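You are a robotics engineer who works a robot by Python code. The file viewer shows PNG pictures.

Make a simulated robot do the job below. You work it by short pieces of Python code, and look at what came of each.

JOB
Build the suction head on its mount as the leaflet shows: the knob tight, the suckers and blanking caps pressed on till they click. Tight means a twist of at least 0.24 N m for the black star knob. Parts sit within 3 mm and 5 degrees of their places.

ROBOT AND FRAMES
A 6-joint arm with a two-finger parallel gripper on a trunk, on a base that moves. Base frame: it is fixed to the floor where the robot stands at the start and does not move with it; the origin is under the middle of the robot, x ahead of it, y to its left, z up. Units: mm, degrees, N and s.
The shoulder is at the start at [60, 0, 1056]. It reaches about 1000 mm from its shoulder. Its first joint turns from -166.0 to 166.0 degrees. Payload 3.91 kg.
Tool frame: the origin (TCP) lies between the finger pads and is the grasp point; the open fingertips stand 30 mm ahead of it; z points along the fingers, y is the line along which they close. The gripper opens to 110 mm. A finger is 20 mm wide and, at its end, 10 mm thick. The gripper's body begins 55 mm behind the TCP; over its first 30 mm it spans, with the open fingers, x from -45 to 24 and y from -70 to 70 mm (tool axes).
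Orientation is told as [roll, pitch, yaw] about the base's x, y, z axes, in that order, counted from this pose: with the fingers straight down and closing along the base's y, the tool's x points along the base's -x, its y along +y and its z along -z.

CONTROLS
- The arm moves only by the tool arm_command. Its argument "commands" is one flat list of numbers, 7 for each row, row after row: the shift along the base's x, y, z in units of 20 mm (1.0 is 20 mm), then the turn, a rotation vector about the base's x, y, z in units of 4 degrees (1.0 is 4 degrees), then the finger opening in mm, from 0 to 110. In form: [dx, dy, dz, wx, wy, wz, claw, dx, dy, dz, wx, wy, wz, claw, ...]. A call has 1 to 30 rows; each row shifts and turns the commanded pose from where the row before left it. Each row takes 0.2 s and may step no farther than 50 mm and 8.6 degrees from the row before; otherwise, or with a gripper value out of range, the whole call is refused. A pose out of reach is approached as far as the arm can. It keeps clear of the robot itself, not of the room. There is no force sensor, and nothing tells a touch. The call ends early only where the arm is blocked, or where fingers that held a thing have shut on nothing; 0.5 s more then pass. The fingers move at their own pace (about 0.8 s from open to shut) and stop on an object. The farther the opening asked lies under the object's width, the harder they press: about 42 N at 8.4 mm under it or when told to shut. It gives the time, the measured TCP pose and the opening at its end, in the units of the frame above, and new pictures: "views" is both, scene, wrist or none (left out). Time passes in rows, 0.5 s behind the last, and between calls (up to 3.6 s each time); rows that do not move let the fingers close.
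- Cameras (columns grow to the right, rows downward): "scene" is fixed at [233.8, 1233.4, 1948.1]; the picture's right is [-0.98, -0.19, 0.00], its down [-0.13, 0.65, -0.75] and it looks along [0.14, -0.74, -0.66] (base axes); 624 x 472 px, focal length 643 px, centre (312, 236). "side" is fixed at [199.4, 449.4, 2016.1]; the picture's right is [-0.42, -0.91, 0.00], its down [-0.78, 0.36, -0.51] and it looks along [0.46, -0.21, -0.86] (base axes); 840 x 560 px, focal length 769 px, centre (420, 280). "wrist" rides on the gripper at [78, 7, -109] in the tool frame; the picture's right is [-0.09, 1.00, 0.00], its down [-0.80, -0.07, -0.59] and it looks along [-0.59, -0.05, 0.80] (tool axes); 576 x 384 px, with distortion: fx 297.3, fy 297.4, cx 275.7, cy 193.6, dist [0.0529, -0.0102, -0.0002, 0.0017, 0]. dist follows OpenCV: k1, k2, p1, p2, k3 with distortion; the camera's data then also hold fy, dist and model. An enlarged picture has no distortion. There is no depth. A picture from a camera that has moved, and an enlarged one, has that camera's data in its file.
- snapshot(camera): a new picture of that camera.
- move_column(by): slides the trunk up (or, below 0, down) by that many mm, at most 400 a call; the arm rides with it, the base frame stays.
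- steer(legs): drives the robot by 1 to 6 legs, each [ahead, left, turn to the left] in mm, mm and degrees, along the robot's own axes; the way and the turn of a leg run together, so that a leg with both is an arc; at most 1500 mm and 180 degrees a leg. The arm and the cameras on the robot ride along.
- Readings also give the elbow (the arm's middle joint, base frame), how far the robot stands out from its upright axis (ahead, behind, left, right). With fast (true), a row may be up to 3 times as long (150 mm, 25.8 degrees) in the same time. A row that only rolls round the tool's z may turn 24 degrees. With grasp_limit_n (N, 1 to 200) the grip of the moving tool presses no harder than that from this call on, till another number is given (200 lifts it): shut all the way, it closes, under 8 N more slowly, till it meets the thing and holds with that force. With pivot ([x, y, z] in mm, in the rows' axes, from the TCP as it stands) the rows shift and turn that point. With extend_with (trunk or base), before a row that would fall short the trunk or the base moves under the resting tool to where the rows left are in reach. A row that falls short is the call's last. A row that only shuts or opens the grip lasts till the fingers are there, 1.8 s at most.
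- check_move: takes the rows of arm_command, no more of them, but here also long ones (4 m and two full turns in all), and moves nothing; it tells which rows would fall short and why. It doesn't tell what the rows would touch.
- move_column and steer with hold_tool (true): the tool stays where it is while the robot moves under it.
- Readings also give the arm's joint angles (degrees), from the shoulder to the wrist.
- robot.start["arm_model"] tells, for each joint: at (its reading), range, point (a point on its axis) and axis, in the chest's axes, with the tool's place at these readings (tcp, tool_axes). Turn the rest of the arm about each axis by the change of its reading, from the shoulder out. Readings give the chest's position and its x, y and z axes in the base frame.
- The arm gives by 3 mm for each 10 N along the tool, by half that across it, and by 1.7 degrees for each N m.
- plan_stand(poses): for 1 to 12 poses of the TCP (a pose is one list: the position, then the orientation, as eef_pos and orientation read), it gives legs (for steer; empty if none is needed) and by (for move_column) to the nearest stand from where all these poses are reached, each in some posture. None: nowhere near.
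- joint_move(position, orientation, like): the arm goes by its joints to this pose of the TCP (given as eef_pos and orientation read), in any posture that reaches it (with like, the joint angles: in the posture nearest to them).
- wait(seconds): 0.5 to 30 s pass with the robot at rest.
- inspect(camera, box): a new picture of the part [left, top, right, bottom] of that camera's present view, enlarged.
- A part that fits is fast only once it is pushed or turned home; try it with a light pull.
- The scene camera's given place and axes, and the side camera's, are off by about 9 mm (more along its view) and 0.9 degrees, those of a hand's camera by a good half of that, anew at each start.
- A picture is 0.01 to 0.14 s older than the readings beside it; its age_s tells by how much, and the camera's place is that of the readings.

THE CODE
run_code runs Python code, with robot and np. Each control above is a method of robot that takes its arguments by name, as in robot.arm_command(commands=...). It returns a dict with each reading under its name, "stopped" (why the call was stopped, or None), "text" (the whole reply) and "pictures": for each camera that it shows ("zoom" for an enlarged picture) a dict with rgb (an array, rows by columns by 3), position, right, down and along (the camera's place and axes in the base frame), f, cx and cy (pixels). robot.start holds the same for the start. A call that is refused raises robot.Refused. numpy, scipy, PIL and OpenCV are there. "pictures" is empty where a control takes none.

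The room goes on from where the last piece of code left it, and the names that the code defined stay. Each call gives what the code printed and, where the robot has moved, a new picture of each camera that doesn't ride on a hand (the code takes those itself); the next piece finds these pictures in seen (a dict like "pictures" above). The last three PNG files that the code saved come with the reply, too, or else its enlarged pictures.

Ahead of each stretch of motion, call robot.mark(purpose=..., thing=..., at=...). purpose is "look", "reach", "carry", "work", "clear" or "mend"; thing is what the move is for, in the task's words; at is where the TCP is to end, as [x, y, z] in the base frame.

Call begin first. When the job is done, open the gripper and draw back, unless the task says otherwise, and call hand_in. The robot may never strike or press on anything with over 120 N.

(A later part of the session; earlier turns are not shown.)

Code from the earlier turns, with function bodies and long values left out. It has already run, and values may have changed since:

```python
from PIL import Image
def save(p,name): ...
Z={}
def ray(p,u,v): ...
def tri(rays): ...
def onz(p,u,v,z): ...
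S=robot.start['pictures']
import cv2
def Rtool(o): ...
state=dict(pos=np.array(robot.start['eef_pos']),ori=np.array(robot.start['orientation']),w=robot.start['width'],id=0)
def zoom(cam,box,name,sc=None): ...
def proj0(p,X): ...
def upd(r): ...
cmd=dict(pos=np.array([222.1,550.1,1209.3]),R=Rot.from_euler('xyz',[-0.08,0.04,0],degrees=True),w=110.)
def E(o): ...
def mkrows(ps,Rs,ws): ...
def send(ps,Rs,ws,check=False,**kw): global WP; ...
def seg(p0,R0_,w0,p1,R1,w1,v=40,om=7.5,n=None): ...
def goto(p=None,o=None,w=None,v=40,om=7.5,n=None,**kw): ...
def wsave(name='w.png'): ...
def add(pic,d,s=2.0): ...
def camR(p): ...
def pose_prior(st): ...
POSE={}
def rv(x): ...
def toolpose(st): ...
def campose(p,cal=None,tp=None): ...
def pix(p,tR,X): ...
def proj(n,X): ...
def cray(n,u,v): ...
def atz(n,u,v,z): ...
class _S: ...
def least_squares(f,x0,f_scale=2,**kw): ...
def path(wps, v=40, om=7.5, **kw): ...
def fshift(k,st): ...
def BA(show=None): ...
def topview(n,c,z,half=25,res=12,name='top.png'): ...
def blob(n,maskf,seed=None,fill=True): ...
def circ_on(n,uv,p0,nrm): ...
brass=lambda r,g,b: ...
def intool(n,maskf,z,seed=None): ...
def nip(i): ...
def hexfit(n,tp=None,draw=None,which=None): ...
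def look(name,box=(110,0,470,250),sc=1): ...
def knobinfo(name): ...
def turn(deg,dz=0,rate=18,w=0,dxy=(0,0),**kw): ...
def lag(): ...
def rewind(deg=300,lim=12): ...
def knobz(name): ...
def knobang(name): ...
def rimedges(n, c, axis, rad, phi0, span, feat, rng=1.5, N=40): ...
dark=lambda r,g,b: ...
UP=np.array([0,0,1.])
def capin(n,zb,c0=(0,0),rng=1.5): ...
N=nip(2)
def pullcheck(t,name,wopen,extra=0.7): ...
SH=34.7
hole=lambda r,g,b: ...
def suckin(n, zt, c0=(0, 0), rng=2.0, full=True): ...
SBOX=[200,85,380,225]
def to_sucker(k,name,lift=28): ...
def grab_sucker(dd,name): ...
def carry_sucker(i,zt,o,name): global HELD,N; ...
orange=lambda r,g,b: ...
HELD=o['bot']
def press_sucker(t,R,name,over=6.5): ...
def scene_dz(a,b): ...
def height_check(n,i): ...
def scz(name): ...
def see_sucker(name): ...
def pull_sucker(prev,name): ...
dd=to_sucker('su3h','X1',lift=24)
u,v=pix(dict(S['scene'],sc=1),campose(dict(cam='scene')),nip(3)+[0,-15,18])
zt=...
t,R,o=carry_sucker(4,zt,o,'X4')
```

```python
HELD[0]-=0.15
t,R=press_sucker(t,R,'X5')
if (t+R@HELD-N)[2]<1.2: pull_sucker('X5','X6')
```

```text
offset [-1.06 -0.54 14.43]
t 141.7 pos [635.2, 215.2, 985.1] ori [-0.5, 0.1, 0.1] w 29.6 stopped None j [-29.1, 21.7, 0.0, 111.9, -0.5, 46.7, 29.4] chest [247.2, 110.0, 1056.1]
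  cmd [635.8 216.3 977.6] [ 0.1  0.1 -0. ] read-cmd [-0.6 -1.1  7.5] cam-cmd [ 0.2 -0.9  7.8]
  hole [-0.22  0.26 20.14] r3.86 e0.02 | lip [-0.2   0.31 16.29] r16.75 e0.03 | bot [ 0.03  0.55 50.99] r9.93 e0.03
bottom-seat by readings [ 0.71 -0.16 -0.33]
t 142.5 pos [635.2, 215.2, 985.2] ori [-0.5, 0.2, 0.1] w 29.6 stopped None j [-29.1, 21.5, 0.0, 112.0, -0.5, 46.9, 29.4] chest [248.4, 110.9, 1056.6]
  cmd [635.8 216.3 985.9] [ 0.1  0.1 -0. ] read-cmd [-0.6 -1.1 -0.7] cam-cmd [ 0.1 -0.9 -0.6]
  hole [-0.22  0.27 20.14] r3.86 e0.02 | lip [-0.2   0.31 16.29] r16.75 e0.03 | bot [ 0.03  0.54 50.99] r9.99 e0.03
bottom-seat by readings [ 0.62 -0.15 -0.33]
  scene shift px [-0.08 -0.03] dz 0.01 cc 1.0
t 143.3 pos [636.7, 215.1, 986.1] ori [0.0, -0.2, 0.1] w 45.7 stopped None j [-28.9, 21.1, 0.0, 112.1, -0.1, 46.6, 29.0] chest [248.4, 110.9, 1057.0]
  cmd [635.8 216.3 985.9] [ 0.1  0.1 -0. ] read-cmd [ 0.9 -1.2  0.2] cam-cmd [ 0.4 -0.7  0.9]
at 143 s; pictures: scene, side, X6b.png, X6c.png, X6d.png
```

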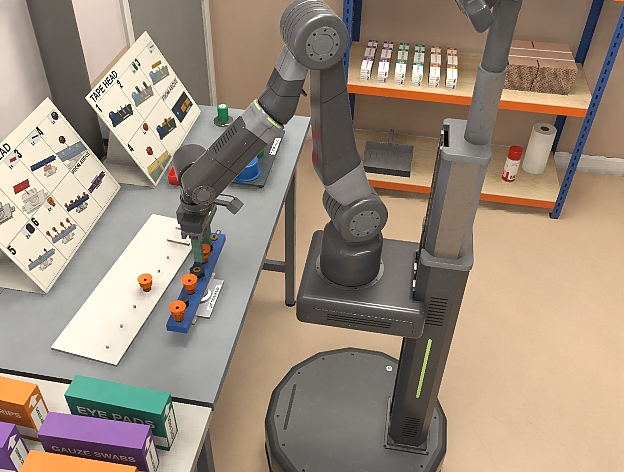

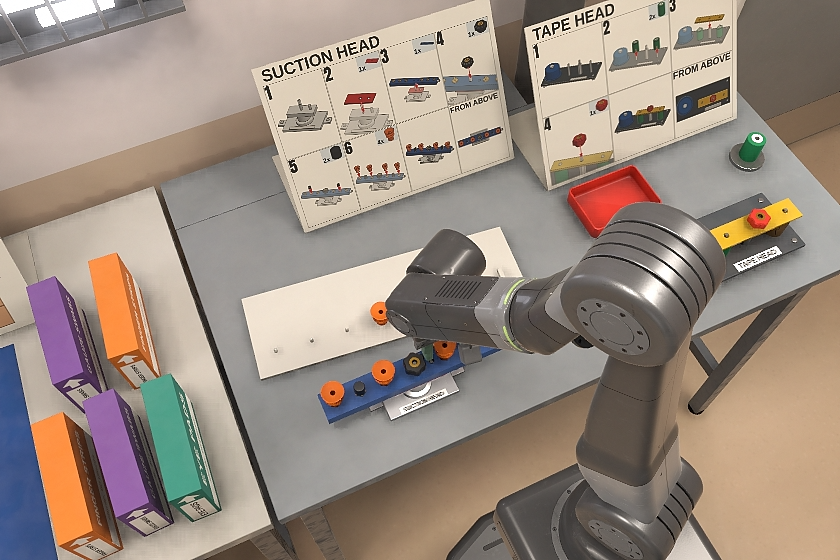

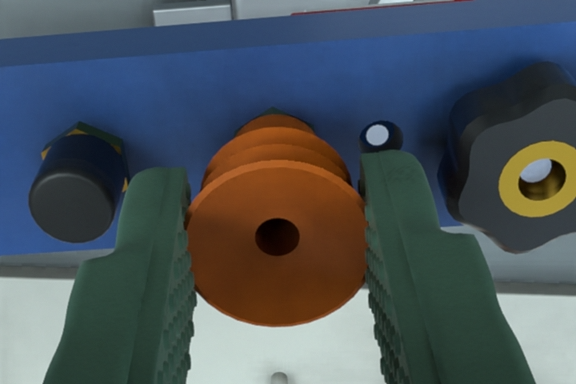

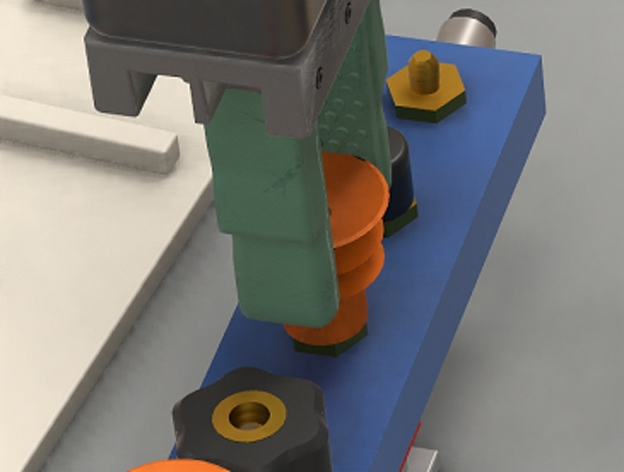

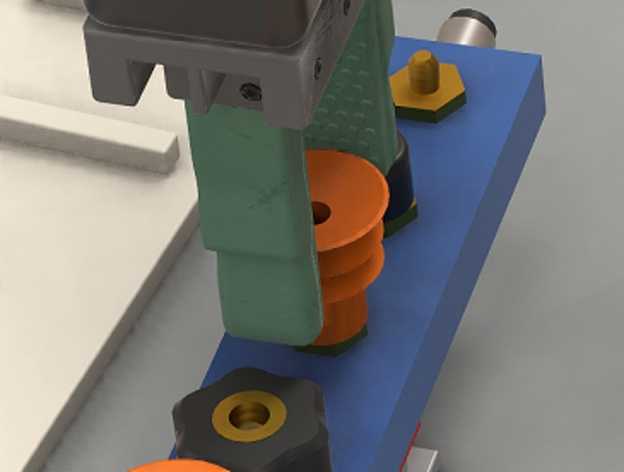

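```python
dd=to_sucker('su4h','Y1',lift=24)
u,v=pix(dict(S['scene'],sc=1),campose(dict(cam='scene')),nip(4)+[0,-15,18]); zoom('scene',[u-24,v-18,u+24,v+18],'Y0')
height_check('Y0',4)
if np.linalg.norm(dd[:2])<3:
    zt,o=grab_sucker(dd,'Y2')
```

```text
t 145.3 pos [761.7, 270.2, 943.3] ori [0.0, -0.1, 0.1] w 48.8 stopped None j [-27.2, 39.3, 0.0, 91.1, -0.1, 49.4, 27.2] chest [248.9, 111.2, 1056.9]
  cmd [761.7 270.  942.3] [ 0.1  0.1 -0. ] read-cmd [-0.   0.2  1. ] cam-cmd [ 2.  -0.6  0.4]
  hole [ 0.72 -0.06 44.49] r3.82 e0.03 | lip [ 0.82 -0.04 40.64] r16.83 e0.03 | bot [ 0.65 -0.15 75.34] r9.61 e0.02
[761.95596803 269.68048347 898.44958592] [761.70724491 269.39218593 898.30524722]
sucker 4 Y0 off its seat [0.15 0.06 0.07] 3.84 0.04
t 147.3 pos [760.1, 268.7, 919.8] ori [0.0, -0.1, 0.1] w 43.7 stopped None j [-27.2, 41.7, 0.0, 92.3, -0.1, 45.9, 27.2] chest [248.9, 109.3, 1055.9]
  cmd [761.  269.7 917.7] [ 0.1  0.1 -0. ] read-cmd [-0.9 -1.   2.1] cam-cmd [-0.  -1.3  1.2]
t 148.8 pos [759.1, 268.3, 920.4] ori [-0.2, 0.1, 0.2] w 29.8 stopped None j [-27.3, 41.7, 0.0, 92.1, -0.1, 46.3, 27.3] chest [249.0, 109.3, 1055.9]
  cmd [761.  269.7 917.7] [ 0.1  0.1 -0. ] read-cmd [-1.9 -1.4  2.7] cam-cmd [ 0.4 -0.2  1.9]
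  hole [-1.53  0.29 20.75] r3.84 e0.02 | lip [-1.47  0.43 16.9 ] r16.87 e0.04 | bot [-1.46  0.73 51.6 ] r9.32 e0.02
at 149 s; pictures: scene, side, Y1.png, Y0.png, Y2.png
```

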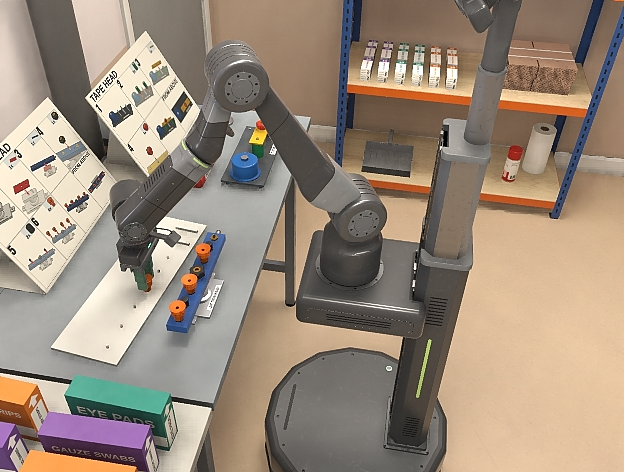

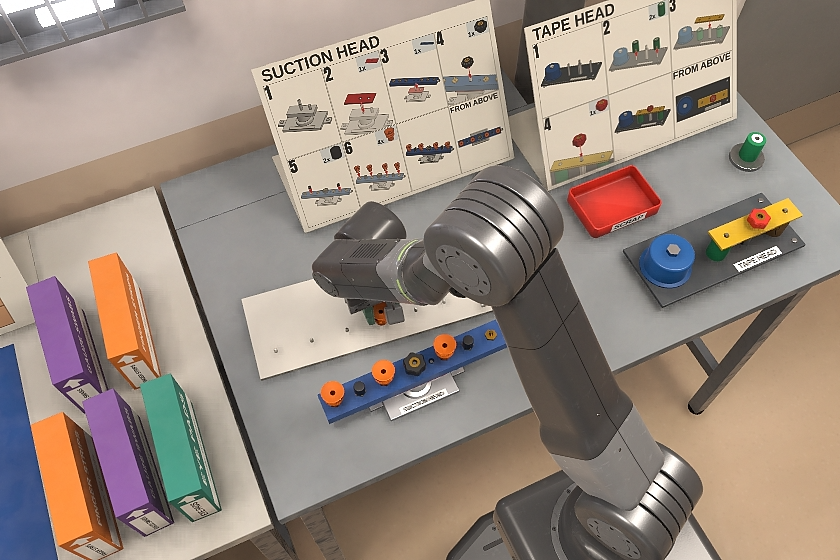

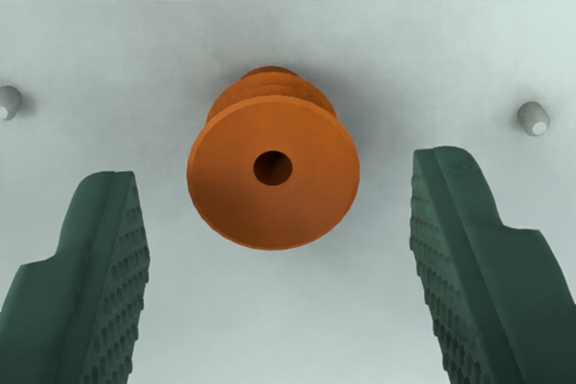

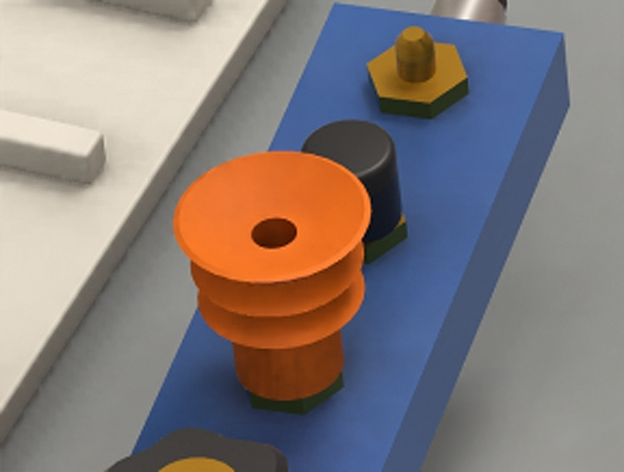

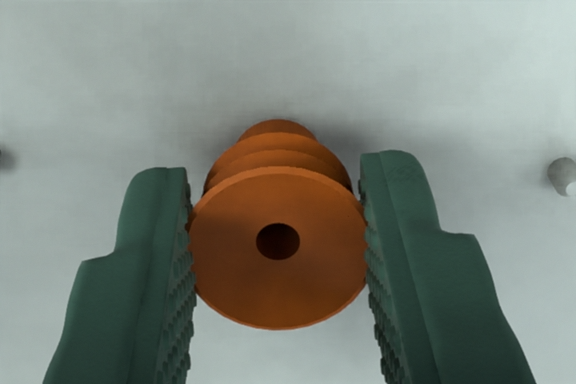

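```python
FREE=[6]
t,R,o=carry_sucker(6,zt,o,'Y4')
# depth from the seated sucker on port 4, as one hexagon alone gives little of it
tp,Rp=pose_prior(state)[:2]; oc=campose(Z['Y4a'])[0]; ray_=(oc-(N+[-6,0,0])); ray_/=ray_[2]
for z in np.arange(-1.5,1.6,0.75):
    t_=t+ray_*(tp[2]+z-t[2]); POSE[state['id']]=(t_,R); c=nip(4)+[0.15,0,SH-3.85+0.1]
    c_,r_,e=circ_on('Y4a',rimedges('Y4a',c,UP,3.8,0,175,hole,2),c,UP); print(z,t_.round(2),(c_-c).round(2),round(r_,2),(t_+R@HELD-N).round(2))
```

```text
t 152.0 pos [632.6, 134.4, 999.8] ori [-0.2, 0.1, 0.1] w 29.7 stopped None j [-16.0, 17.5, 0.0, 113.8, -0.1, 48.7, 16.0] chest [248.0, 109.1, 1056.3]
  cmd [633.7 135.7 999.1] [ 0.1  0.1 -0. ] read-cmd [-1.1 -1.3  0.7] cam-cmd [-0.2 -0.7  2.2]
hexfit Y4a tcp [634.39 134.51 997.56] ori [-0.17  0.15 -0.09] -cmd [ 0.69 -1.19 -1.59] n {6: 30} med 0.12
  hole [-1.53  0.3  20.75] r3.83 e0.02 | lip [-1.42  0.38 16.9 ] r16.85 e0.03 | bot [-1.31  0.78 51.6 ] r9.35 e0.02
[ 0.60328634 -0.48816702 11.40574475]
-1.5 [633.75 134.53 999.06] [-0.21 -1.03  0.  ] 3.6 [-0.04 -0.47 12.9 ]
-0.75 [633.43 134.54 999.81] [-0.09 -0.61  0.  ] 3.61 [-0.36 -0.46 13.65]
0.0 [ 633.1   134.55 1000.56] [-0.02 -0.16  0.  ] 3.62 [-0.69 -0.45 14.4 ]
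0.75 [ 632.78  134.56 1001.31] [0.09 0.26 0.  ] 3.62 [-1.01 -0.44 15.15]
1.5 [ 632.46  134.57 1002.06] [0.2  0.68 0.  ] 3.66 [-1.33 -0.43 15.9 ]
at 152 s; pictures: scene, side, Y4a.png, Y4b.png, Y4c.png
```

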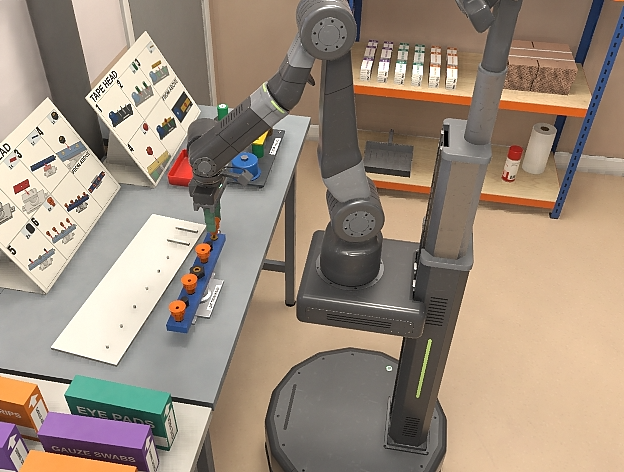

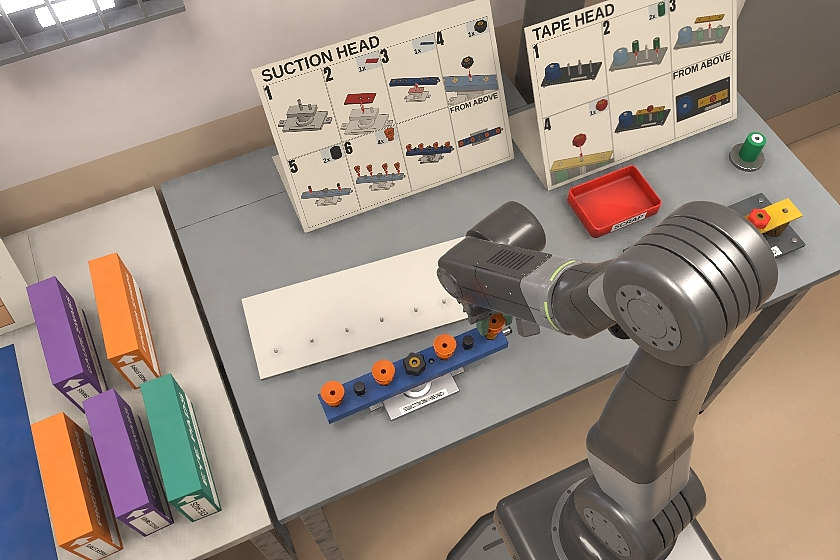

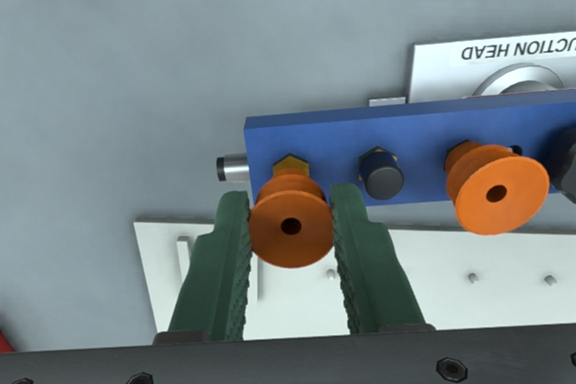

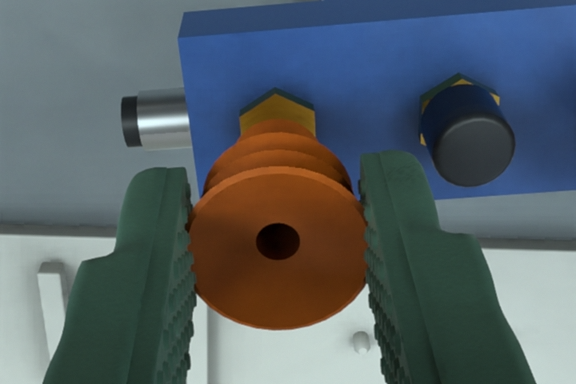

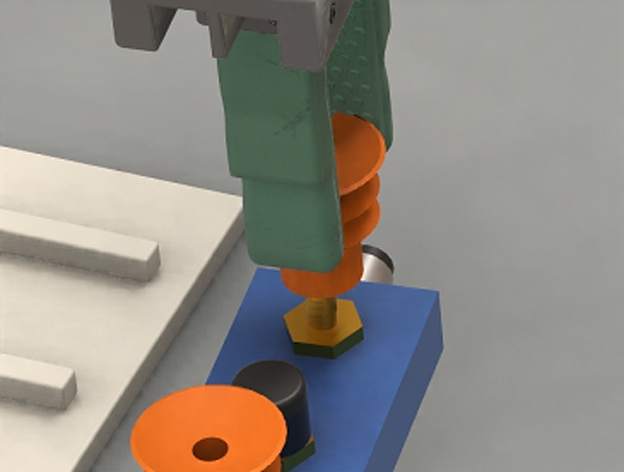

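```python
t=np.array([633.05,134.55,1000.7]); HELD[0]-=0.2
t,R=press_sucker(t,R,'Y5')
if (t+R@HELD-N)[2]<1.2: pull_sucker('Y5','Y6')
```

```text
offset [-0.54 -0.45 14.55]
t 153.6 pos [633.7, 135.9, 984.9] ori [-0.6, 0.0, 0.2] w 29.9 stopped None j [-16.4, 19.7, 0.0, 114.8, -0.8, 45.7, 16.9] chest [248.2, 109.4, 1055.3]
  cmd [634.2 136.1 978.1] [ 0.1  0.1 -0. ] read-cmd [-0.5 -0.2  6.8] cam-cmd [-0.3 -0.3  8.5]
  hole [-1.57  0.3  20.75] r3.83 e0.02 | lip [-1.46  0.35 16.9 ] r16.93 e0.03 | bot [-1.26  0.62 51.6 ] r9.92 e0.02
bottom-seat by readings [ 0.22  0.52 -0.47]
t 154.4 pos [633.7, 136.0, 984.9] ori [-0.6, 0.0, 0.2] w 29.6 stopped None j [-16.4, 19.4, 0.0, 114.9, -0.8, 45.9, 16.9] chest [248.4, 108.7, 1056.0]
  cmd [634.2 136.1 986.5] [ 0.1  0.1 -0. ] read-cmd [-0.5 -0.1 -1.6] cam-cmd [-0.2 -0.3  0. ]
  hole [-1.57  0.29 20.75] r3.83 e0.02 | lip [-1.48  0.32 16.9 ] r16.94 e0.04 | bot [-1.29  0.6  51.6 ] r9.99 e0.02
bottom-seat by readings [ 0.22  0.57 -0.49]
  scene shift px [-0.07  0.05] dz -0.02 cc 1.0
t 155.4 pos [632.7, 135.4, 989.6] ori [-0.1, 0.1, 0.1] w 45.7 stopped None j [-16.1, 19.1, 0.0, 114.5, -0.1, 46.5, 16.1] chest [248.0, 108.6, 1056.4]
  cmd [634.2 136.1 986.5] [ 0.1  0.1 -0. ] read-cmd [-1.5 -0.7  3.1] cam-cmd [-0.1 -1.   2.8]
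at 155 s; pictures: scene, side, Y6b.png, Y6c.png, Y6d.png
```

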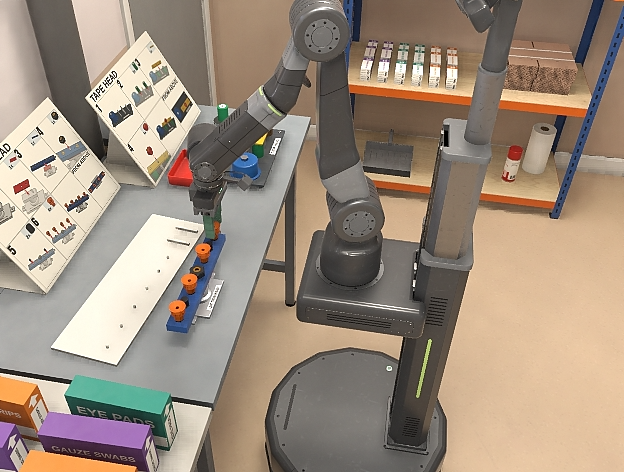

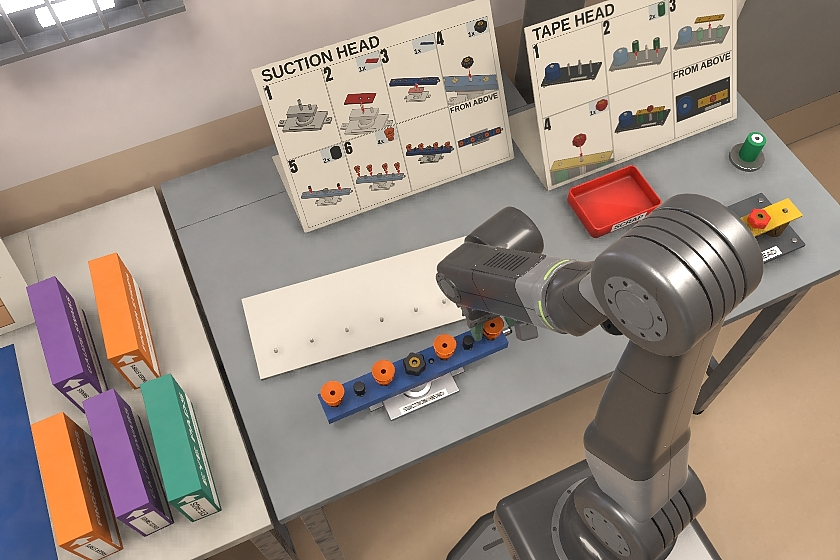

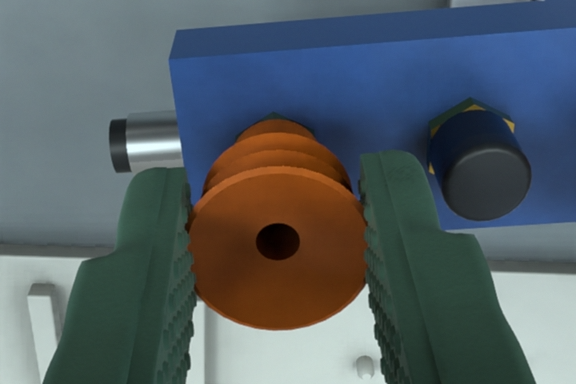

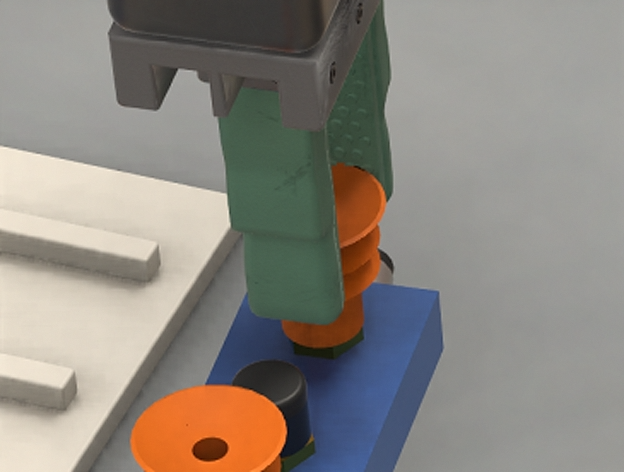

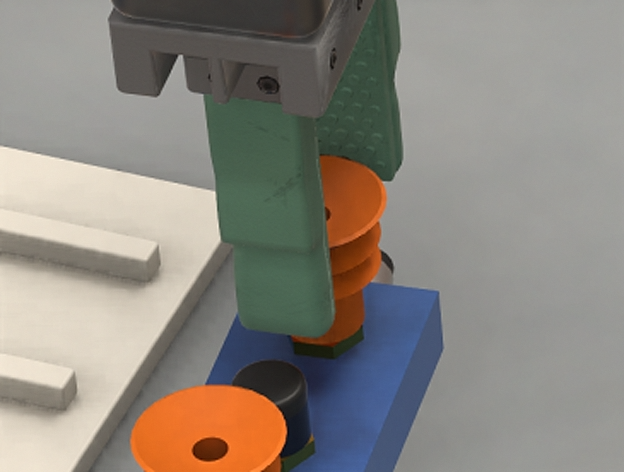

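```python
p0=cmd['pos'].copy()
robot.mark(purpose='clear',thing='suction head',at=[625,70,1110])
r=path([(p0+[0,0,30],cmd['R'],46,20),([625,70,1110],cmd['R'],110)])
zoom('side',[305,300,525,440],'Z1'); zoom('scene',[150,212,250,340],'Z2')
for i in (1,3,4,6): height_check('Z1',i); height_check('Z2',i)
for i in (2,5):
    c=nip(i)+[0,0,15]; c_,r_,e=circ_on('Z1',rimedges('Z1',c,UP,8.27,180,75,lambda r,g,b:r-b,1.5),c,UP); print('cap',i,(c_-c).round(2),round(r_,2))
zoom('side',[380,340,450,387],'Z3')
kc=np.array([635.4,265.3,950.6])
Image.fromarray(np.hstack([topview(n_,kc,950.6,res=7,name=None) for n_ in('R2','R3','Z3')])).save('top.png')
for n_ in('Z1','Z2'): Image.open(n_+'.png').copy().save(n_+'f.png')
```

```text
t 157.2 pos [624.4, 68.2, 1112.2] ori [0.0, 0.1, 0.1] w 110.3 stopped None j [-4.5, 5.5, 0.0, 104.8, 0.0, 69.7, 4.4] chest [247.6, 111.0, 1056.2]
  cmd [ 625.   70. 1110.] [ 0.1  0.1 -0. ] read-cmd [-0.6 -1.8  2.2] cam-cmd [-0.8  0.5  2. ]
sucker 1 Z1 off its seat [-0.02 -0.15  0.45] 3.87 0.04
sucker 1 Z2 off its seat [0.28 0.13 0.28] 3.79 0.09
sucker 3 Z1 off its seat [-0.02 -0.06  0.48] 3.86 0.06
sucker 3 Z2 off its seat [0.21 0.09 0.16] 3.87 0.09
sucker 4 Z1 off its seat [0.01 0.01 0.3 ] 3.86 0.06
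sucker 4 Z2 off its seat [0.21 0.08 0.04] 3.79 0.09
sucker 6 Z1 off its seat [-0.04 -0.06  0.92] 3.88 0.05
sucker 6 Z2 off its seat [-0.1  -0.04  0.9 ] 3.82 0.13
cap 2 [ 0.14 -0.1   0.  ] 8.35
cap 5 [-0.    0.08  0.  ] 8.39
at 157 s; pictures: scene, side, top.png, Z1f.png, Z2f.png
```

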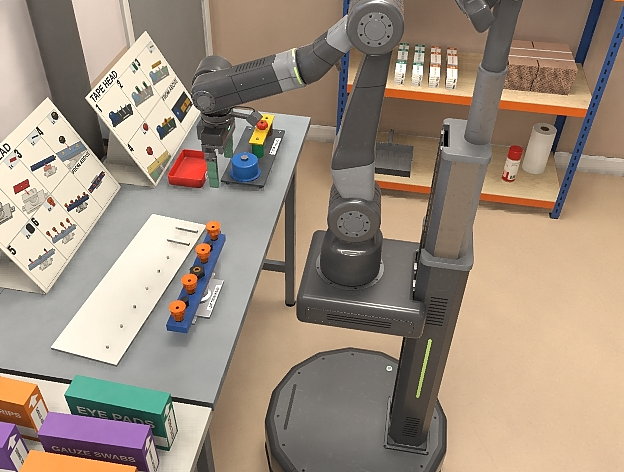

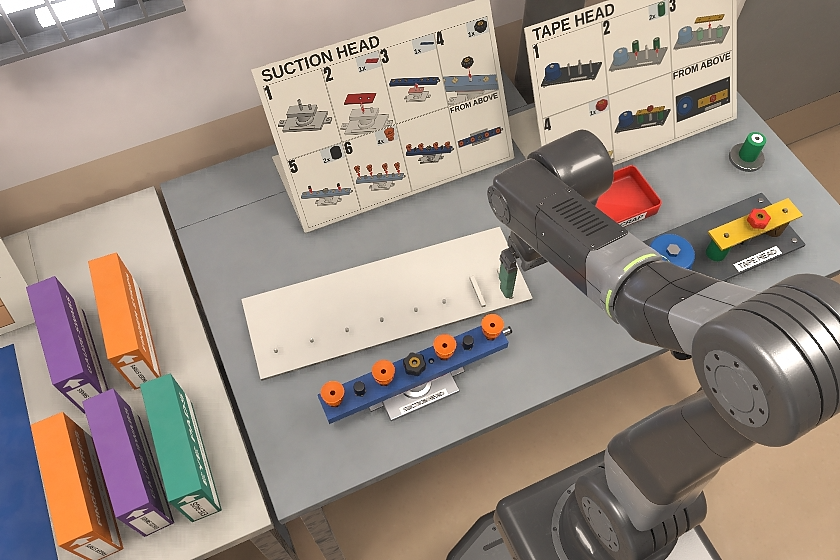

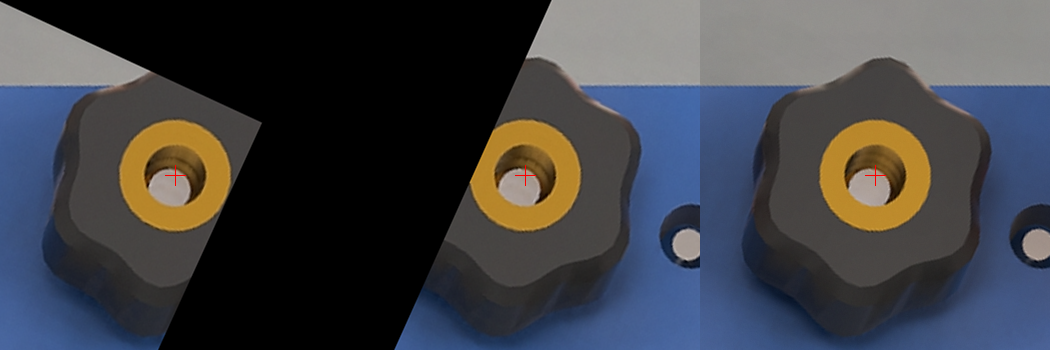

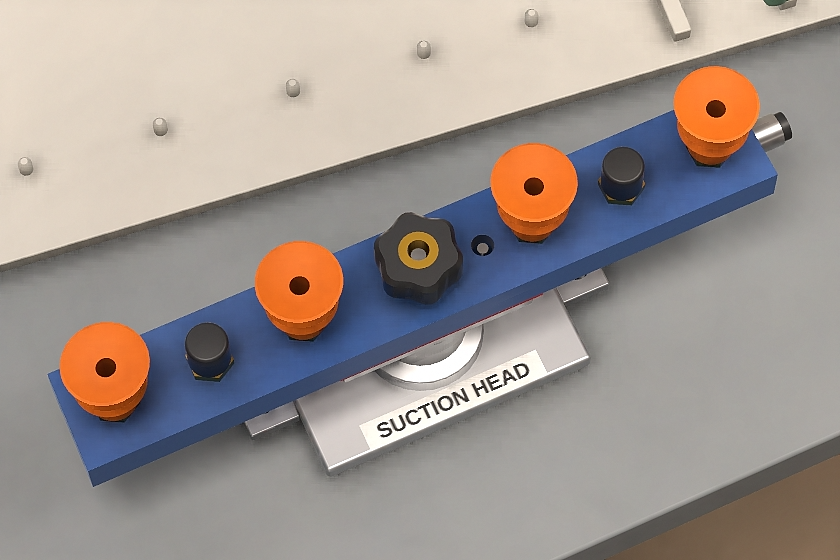

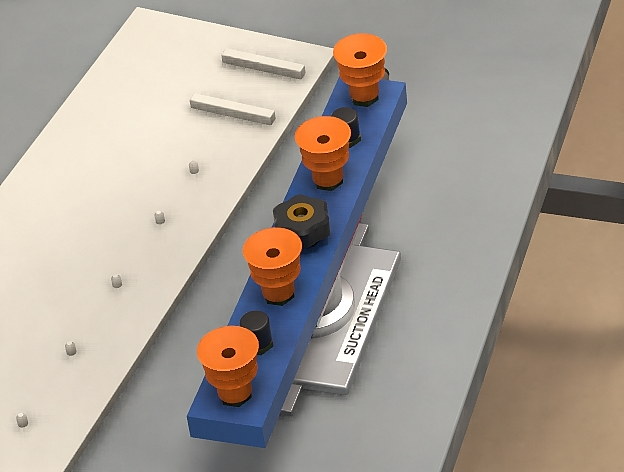

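```python
scz('Y7')
ims=[]
for i in (1,3,4,6):
    u,v=pix(dict(S['scene'],sc=1),campose(dict(cam='scene')),nip(i)+[0,0,14]); n_='Zs%d'%i; zoom('scene',[u-20,v-15,u+20,v+15],n_); height_check(n_,i)
    c=nip(i); c_,r_,e=circ_on(n_,rimedges(n_,c,UP,9.4,0,60,orange,2),c,UP); print('   stem rim',(c_-c).round(2),round(r_,2))
    q=proj(n_,c).astype(int); ims.append(cv2.resize(Z[n_]['rgb'][q[1]-60:q[1]+90,q[0]-85:q[0]+85].astype('uint8'),None,fx=2,fy=2,interpolation=cv2.INTER_CUBIC))
for n_ in ('Y5c','Y6c','Y6d','Y7'):
    c=nip(6)+[0,0,SH]; uv=rimedges(n_,c,UP,16.9,45,15,lambda r,g,b:r+g,1.5); uv2=rimedges(n_,nip(6),UP,9.4,40,15,orange,1.5)
    print(n_,np.median([np.linalg.norm(atz(n_,u,v,c[2])-c) for u,v in uv]).round(2),np.median([np.linalg.norm(atz(n_,u,v,nip(6)[2])-nip(6)) for u,v in uv2]).round(2))
Image.fromarray(np.hstack(ims)).save('top.png')
```

```text
sucker 1 Zs1 off its seat [0.28 0.13 0.39] 3.86 0.02
   stem rim [0.33 0.13 0.  ] 9.5
sucker 3 Zs3 off its seat [0.22 0.09 0.26] 3.85 0.03
   stem rim [0.2  0.14 0.  ] 9.51
sucker 4 Zs4 off its seat [0.14 0.05 0.13] 3.84 0.03
   stem rim [0.04 0.32 0.  ] 9.41
sucker 6 Zs6 off its seat [-0.2  -0.07  1.12] 3.83 0.04
   stem rim [ 0.22 -0.4   0.  ] 9.31
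Y5c 16.78 9.88
Y6c 16.78 9.85
Y6d 16.09 9.04
Y7 16.1 9.04
at 157 s; pictures: Zs4.png, Zs6.png, top.png
```

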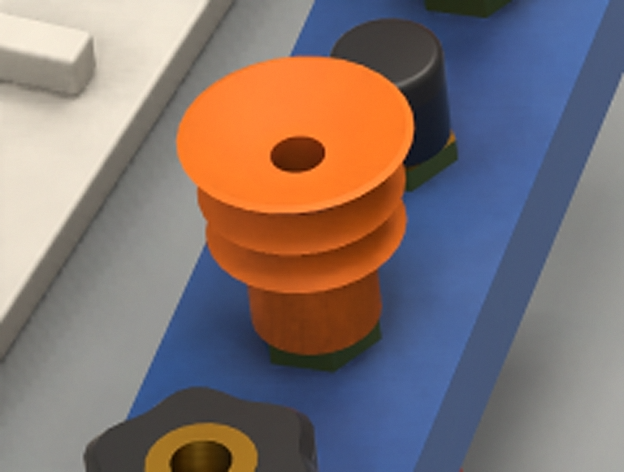

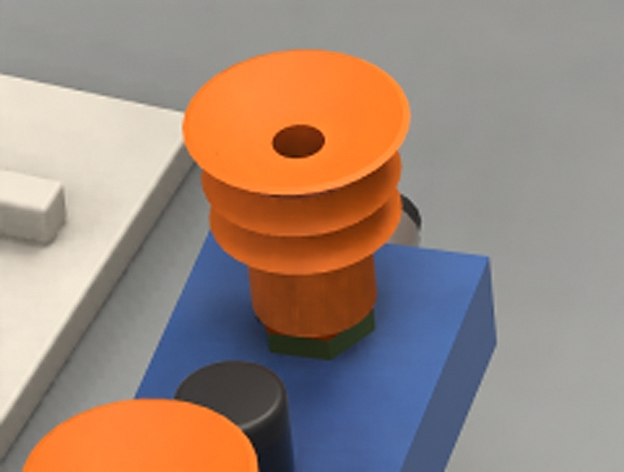

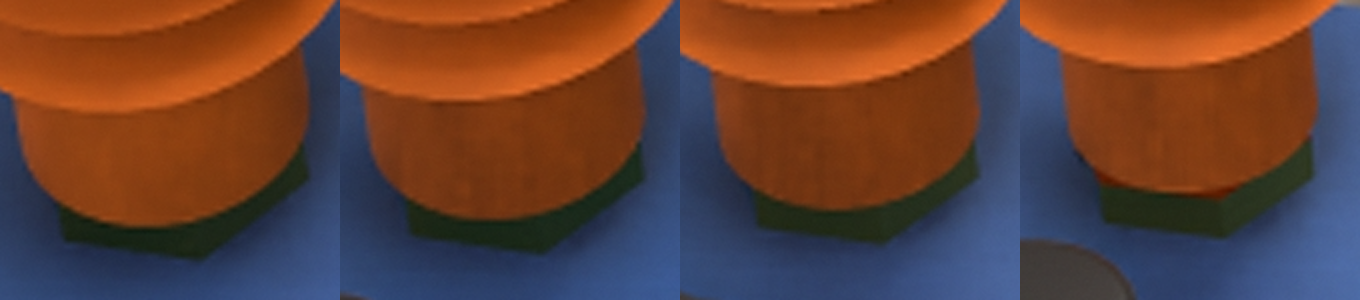

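```python
def cap_h(n_,i,span=50):
    c=nip(i)+[0,0,15]; uv=rimedges(n_,c,UP,8.27,180,span,dark,1.5); o=campose(Z[n_])[0]; d=c-o; tn=np.hypot(*d[:2])/abs(d[2])
    X=np.array([atz(n_,u,v,c[2])-c for u,v in uv]); e=(np.linalg.norm(X,axis=1)-8.27)/((X[:,:2]@d[:2])/np.linalg.norm(X,axis=1)/np.hypot(*d[:2]))
    print('cap',i,n_,'height off',round(np.median(e)/tn,2))
for n_ in ('S4','S7','S10','S12'): cap_h(n_,5)
for n_ in ('T5','T7a','T8'): cap_h(n_,2)
for i,ns in ((1,('U5c','U6c','U6d','Zs1')),(3,('V5c','V6c','V6d','Zs3')),(4,('X5c','X6c','X6d','Zs4')),(6,('Y5c','Y6c','Y6d','Zs6'))):
    print(i,[float(np.median([np.linalg.norm(atz(n_,u,v,nip(i)[2])-nip(i)) for u,v in rimedges(n_,nip(i),UP,9.4,40,15,orange,1.5)]).round(2)) for n_ in ns])
ims=[]
for i in (2,5):
    u,v=pix(dict(S['side'],sc=1),campose(dict(cam='side')),nip(i)+[0,0,6]); n_='Zc%d'%i; zoom('side',[u-30,v-20,u+30,v+20],n_); ims.append(Z[n_]['rgb'][130:430,270:570].astype('uint8'))
Image.fromarray(cv2.resize(np.hstack(ims),None,fx=2,fy=2,interpolation=cv2.INTER_CUBIC)).save('top.png')
```

```text
cap 5 S4 height off 0.19
cap 5 S7 height off -0.34
cap 5 S10 height off -0.3
cap 5 S12 height off -0.19
cap 2 T5 height off -0.02
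cap 2 T7a height off 0.07
cap 2 T8 height off 0.06
1 [9.39, 9.37, 9.37, 9.25]
3 [9.55, 9.52, 9.52, 9.37]
4 [9.7, 9.64, 9.69, 9.52]
6 [9.88, 9.85, 9.04, 8.86]
at 157 s; pictures: Zc2.png, Zc5.png, top.png
```

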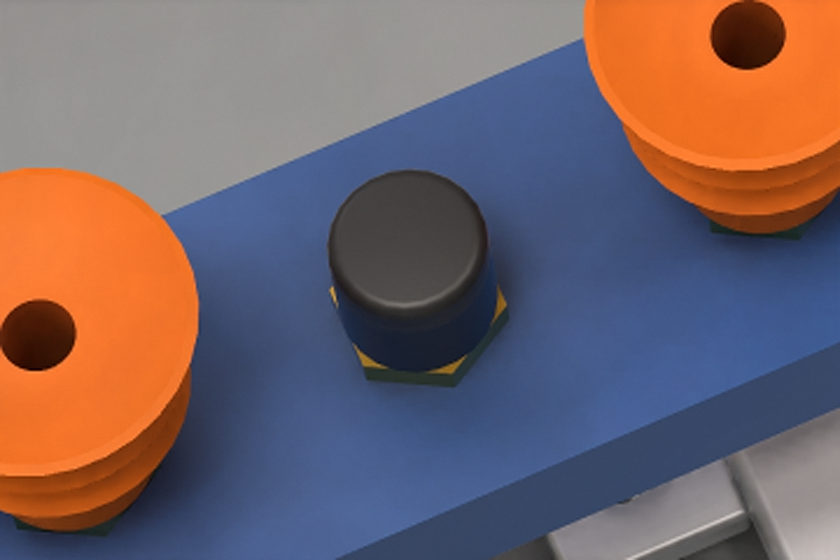

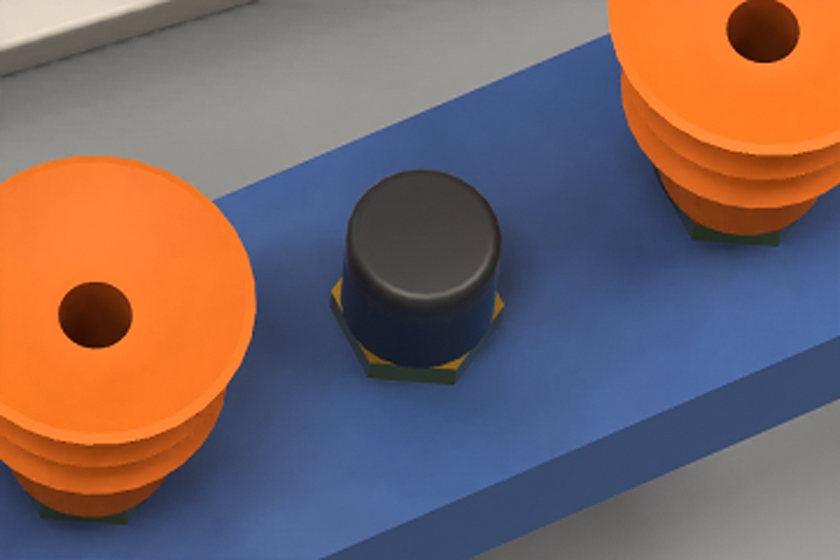

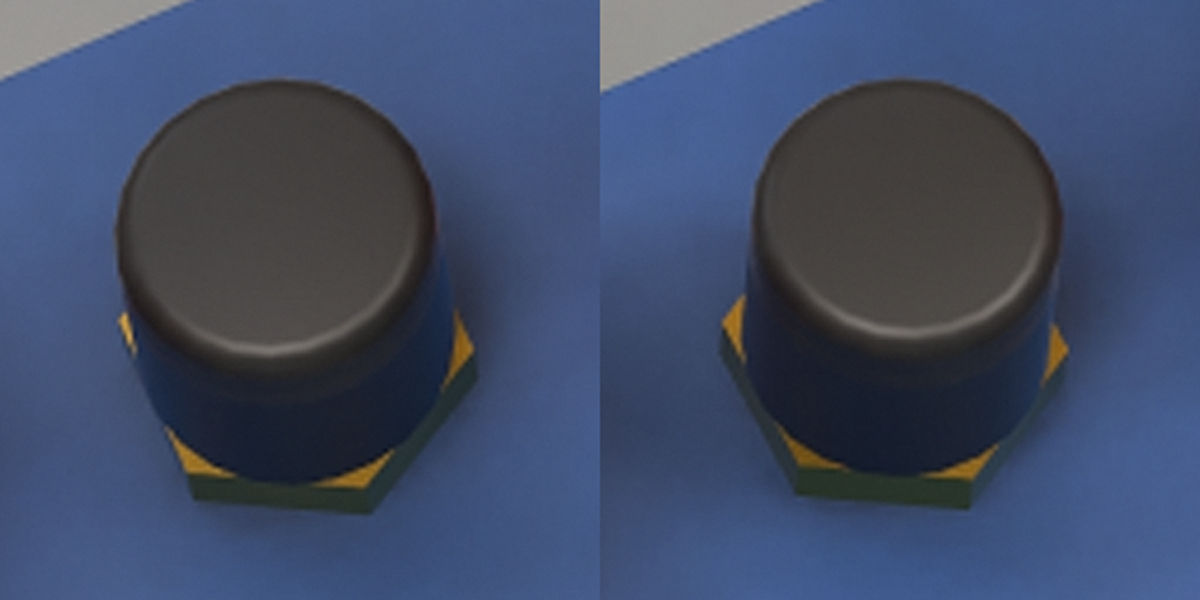

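```python
N=nip(6)
robot.mark(purpose='mend',thing='sucker',at=(N+[0,0,51.5]).tolist())
h=N+[0.6,1.0,0.8+SH+16+22-1.8]
r=path([(h+[-1,-6,25],[0.2,0.1,0],48),(h,[0.2,0.1,0],48,20)])
zoom('wrist',SBOX,'AA1',1); t,R=pose_prior(state)[:2]
zoom('wrist',(60,0,510,250),'AA2',1)
def pose_by_suckers(n_,t,R,dz6):
    t=t.copy()
    for it in range(4):
        POSE[state['id']]=(t,R); obs=[]
        for i,dz in((6,dz6),(4,0)):
            c=nip(i)+[0,0,SH-3.85+0.25+dz]; c_,r_,e=circ_on(n_,rimedges(n_,c,UP,3.8,0,175,hole,2),c,UP); obs.append((c,proj(n_,c_)))
        s=least_squares(lambda x:np.concatenate([pix(Z[n_],campose(Z[n_],None,(t+x,R)),c)-uv for c,uv in obs]),np.zeros(3)); t=t+s.x
    POSE[state['id']]=(t,R); print('tcp',t.round(2),'-cmd',(t-cmd['pos']).round(2),s.fun.round(2)); return t,R
t,R=pose_by_suckers('AA2',t,R,0.8)
o=suckin('AA1',t[2]-N[2]-0.8-SH); dd=R@o['hole']; print(dd)
```

```text
t 158.7 pos [633.5, 135.8, 1006.7] ori [0.1, -0.1, 0.0] w 48.3 stopped None j [-15.9, 16.6, 0.0, 113.1, 0.3, 50.1, 15.7] chest [247.7, 111.1, 1056.3]
  cmd [ 635.6  136.6 1006.3] [0.2 0.1 0. ] read-cmd [-2.1 -0.8  0.4] cam-cmd [-1.6 -1.2  1.7]
tcp [ 633.92  135.31 1008.77] -cmd [-1.65 -1.32  2.52] [-0.   -0.05  0.    0.05]
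  hole [-1.19  0.14 42.57] r3.86 e0.02 | lip [-1.19  0.09 38.72] r16.93 e0.04 | bot [-0.75  0.01 73.42] r9.83 e0.03
[  1.1990189    0.2656228  -42.56673044]
at 159 s; pictures: scene, side, AA1.png, AA2.png
```

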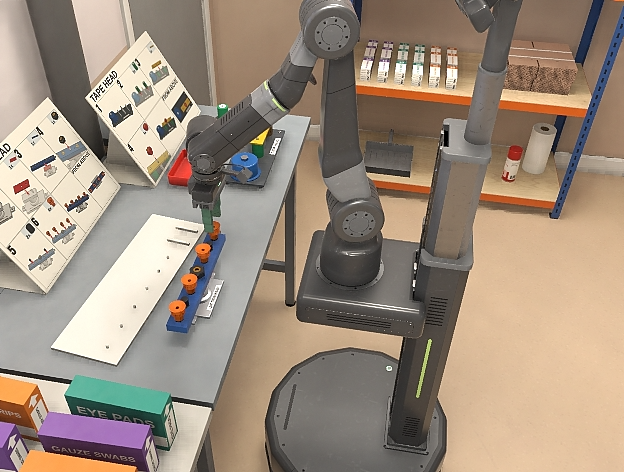

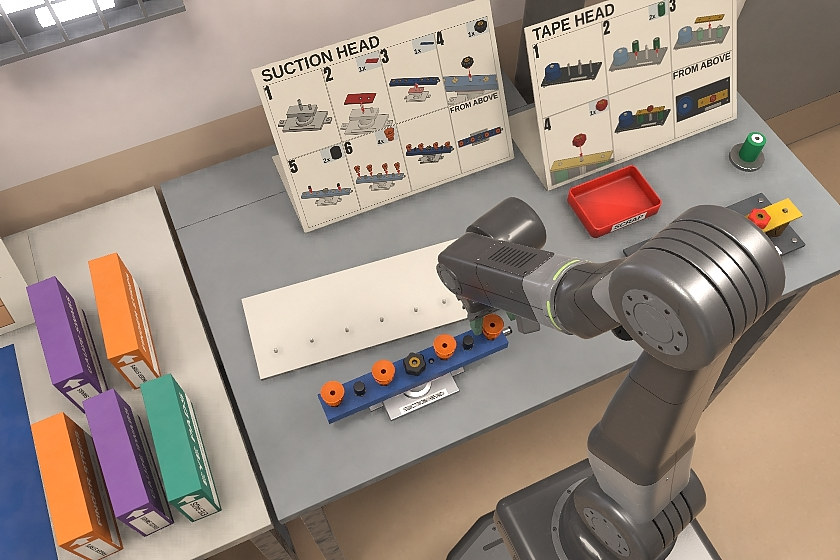

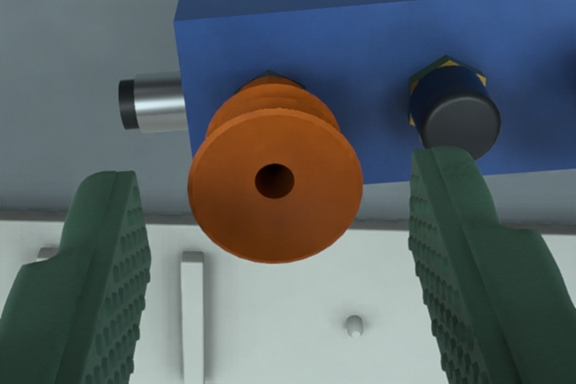

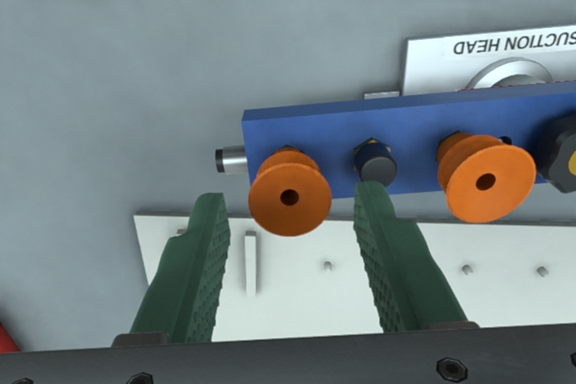

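```python
c=cmd['pos']+[dd[0]*0.8,dd[1]-0.2,dd[2]+3.85+16.3]
r=goto(c,w=44,v=10)
r=goto(w=0,n=1)
zoom('wrist',(60,0,560,280),'AA3',1); t,R=pose_by_suckers('AA3',*pose_prior(state)[:2],0.8); zt=t[2]-N[2]-0.8-SH; TG=t.copy(); scz('AA3c')
r=goto(cmd['pos']+[0,0,12.5],v=5)
zoom('wrist',SBOX,'AA4b',1); o=suckin('AA4b',zt); HELD=o['bot'].copy(); HELD[0]-=0.15
t,R=look('AA4a',(60,0,510,250)); scz('AA4c'); scene_dz('AA3c','AA4c')
tp,Rp=pose_prior(state)[:2]; oc=campose(Z['AA4a'])[0]; ray_=(oc-(N+[-6,0,0])); ray_/=ray_[2]; cand=[]
for z in np.arange(-1.5,2.1,0.25):
    t_=t+ray_*(tp[2]+z-t[2]); POSE[state['id']]=(t_,R); c=nip(4)+[0.15,0,SH-3.85+0.1]
    c_,r_,e=circ_on('AA4a',rimedges('AA4a',c,UP,3.8,0,175,hole,2),c,UP); cand.append((abs(c_-c)[1],z,t_))
_,z,t=min(cand,key=lambda a:a[0]); print(z,t,t-cmd['pos'],t+R@HELD-N)
```

```text
t 159.7 pos [635.5, 136.1, 985.0] ori [0.1, 0.0, 0.0] w 44.1 stopped None j [-15.8, 19.7, 0.0, 114.4, 0.3, 45.8, 15.5] chest [247.9, 111.2, 1056.3]
  cmd [636.5 136.7 983.8] [0.2 0.1 0. ] read-cmd [-1.  -0.6  1.2] cam-cmd [-0.2 -1.8  1.5]
t 161.0 pos [635.6, 136.5, 985.2] ori [0.2, 0.1, 0.0] w 29.6 stopped None j [-15.8, 19.8, 0.0, 114.3, 0.2, 45.9, 15.6] chest [247.8, 111.2, 1056.2]
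  cmd [636.5 136.7 983.8] [0.2 0.1 0. ] read-cmd [-0.9 -0.2  1.4] cam-cmd [-0.  -1.2  1.7]
tcp [635.53 135.33 986.01] -cmd [-1.   -1.36  2.18] [-0.06 -0.9   0.06  0.87]
t 162.1 pos [636.4, 136.7, 997.6] ori [0.2, 0.1, 0.0] w 29.6 stopped None j [-15.9, 18.2, 0.0, 113.5, 0.2, 48.2, 15.7] chest [247.8, 111.2, 1056.2]
  cmd [636.5 136.7 996.3] [0.2 0.1 0. ] read-cmd [-0.1  0.   1.3] cam-cmd [ 0.8 -1.6  1.2]
  hole [ 0.08  0.22 19.81] r3.87 e0.03 | lip [ 0.05  0.18 15.96] r16.89 e0.03 | bot [ 0.27  0.13 50.66] r9.66 e0.03
hexfit AA4a tcp [637.35 135.65 994.59] ori [0.13 0.17 0.03] -cmd [ 0.83 -1.05 -1.74] n {6: 30} med 0.06
  scene shift px [ -5.39 -36.75] dz 11.16 cc 0.873
0.25 [636.01684226 135.69391888 997.77669579] [-0.50850852 -1.00177519  1.44342622] [ 0.77941898  0.31496713 12.56526155]
at 162 s; pictures: scene, side, AA4b.png, AA4a.png, AA4c.png
```

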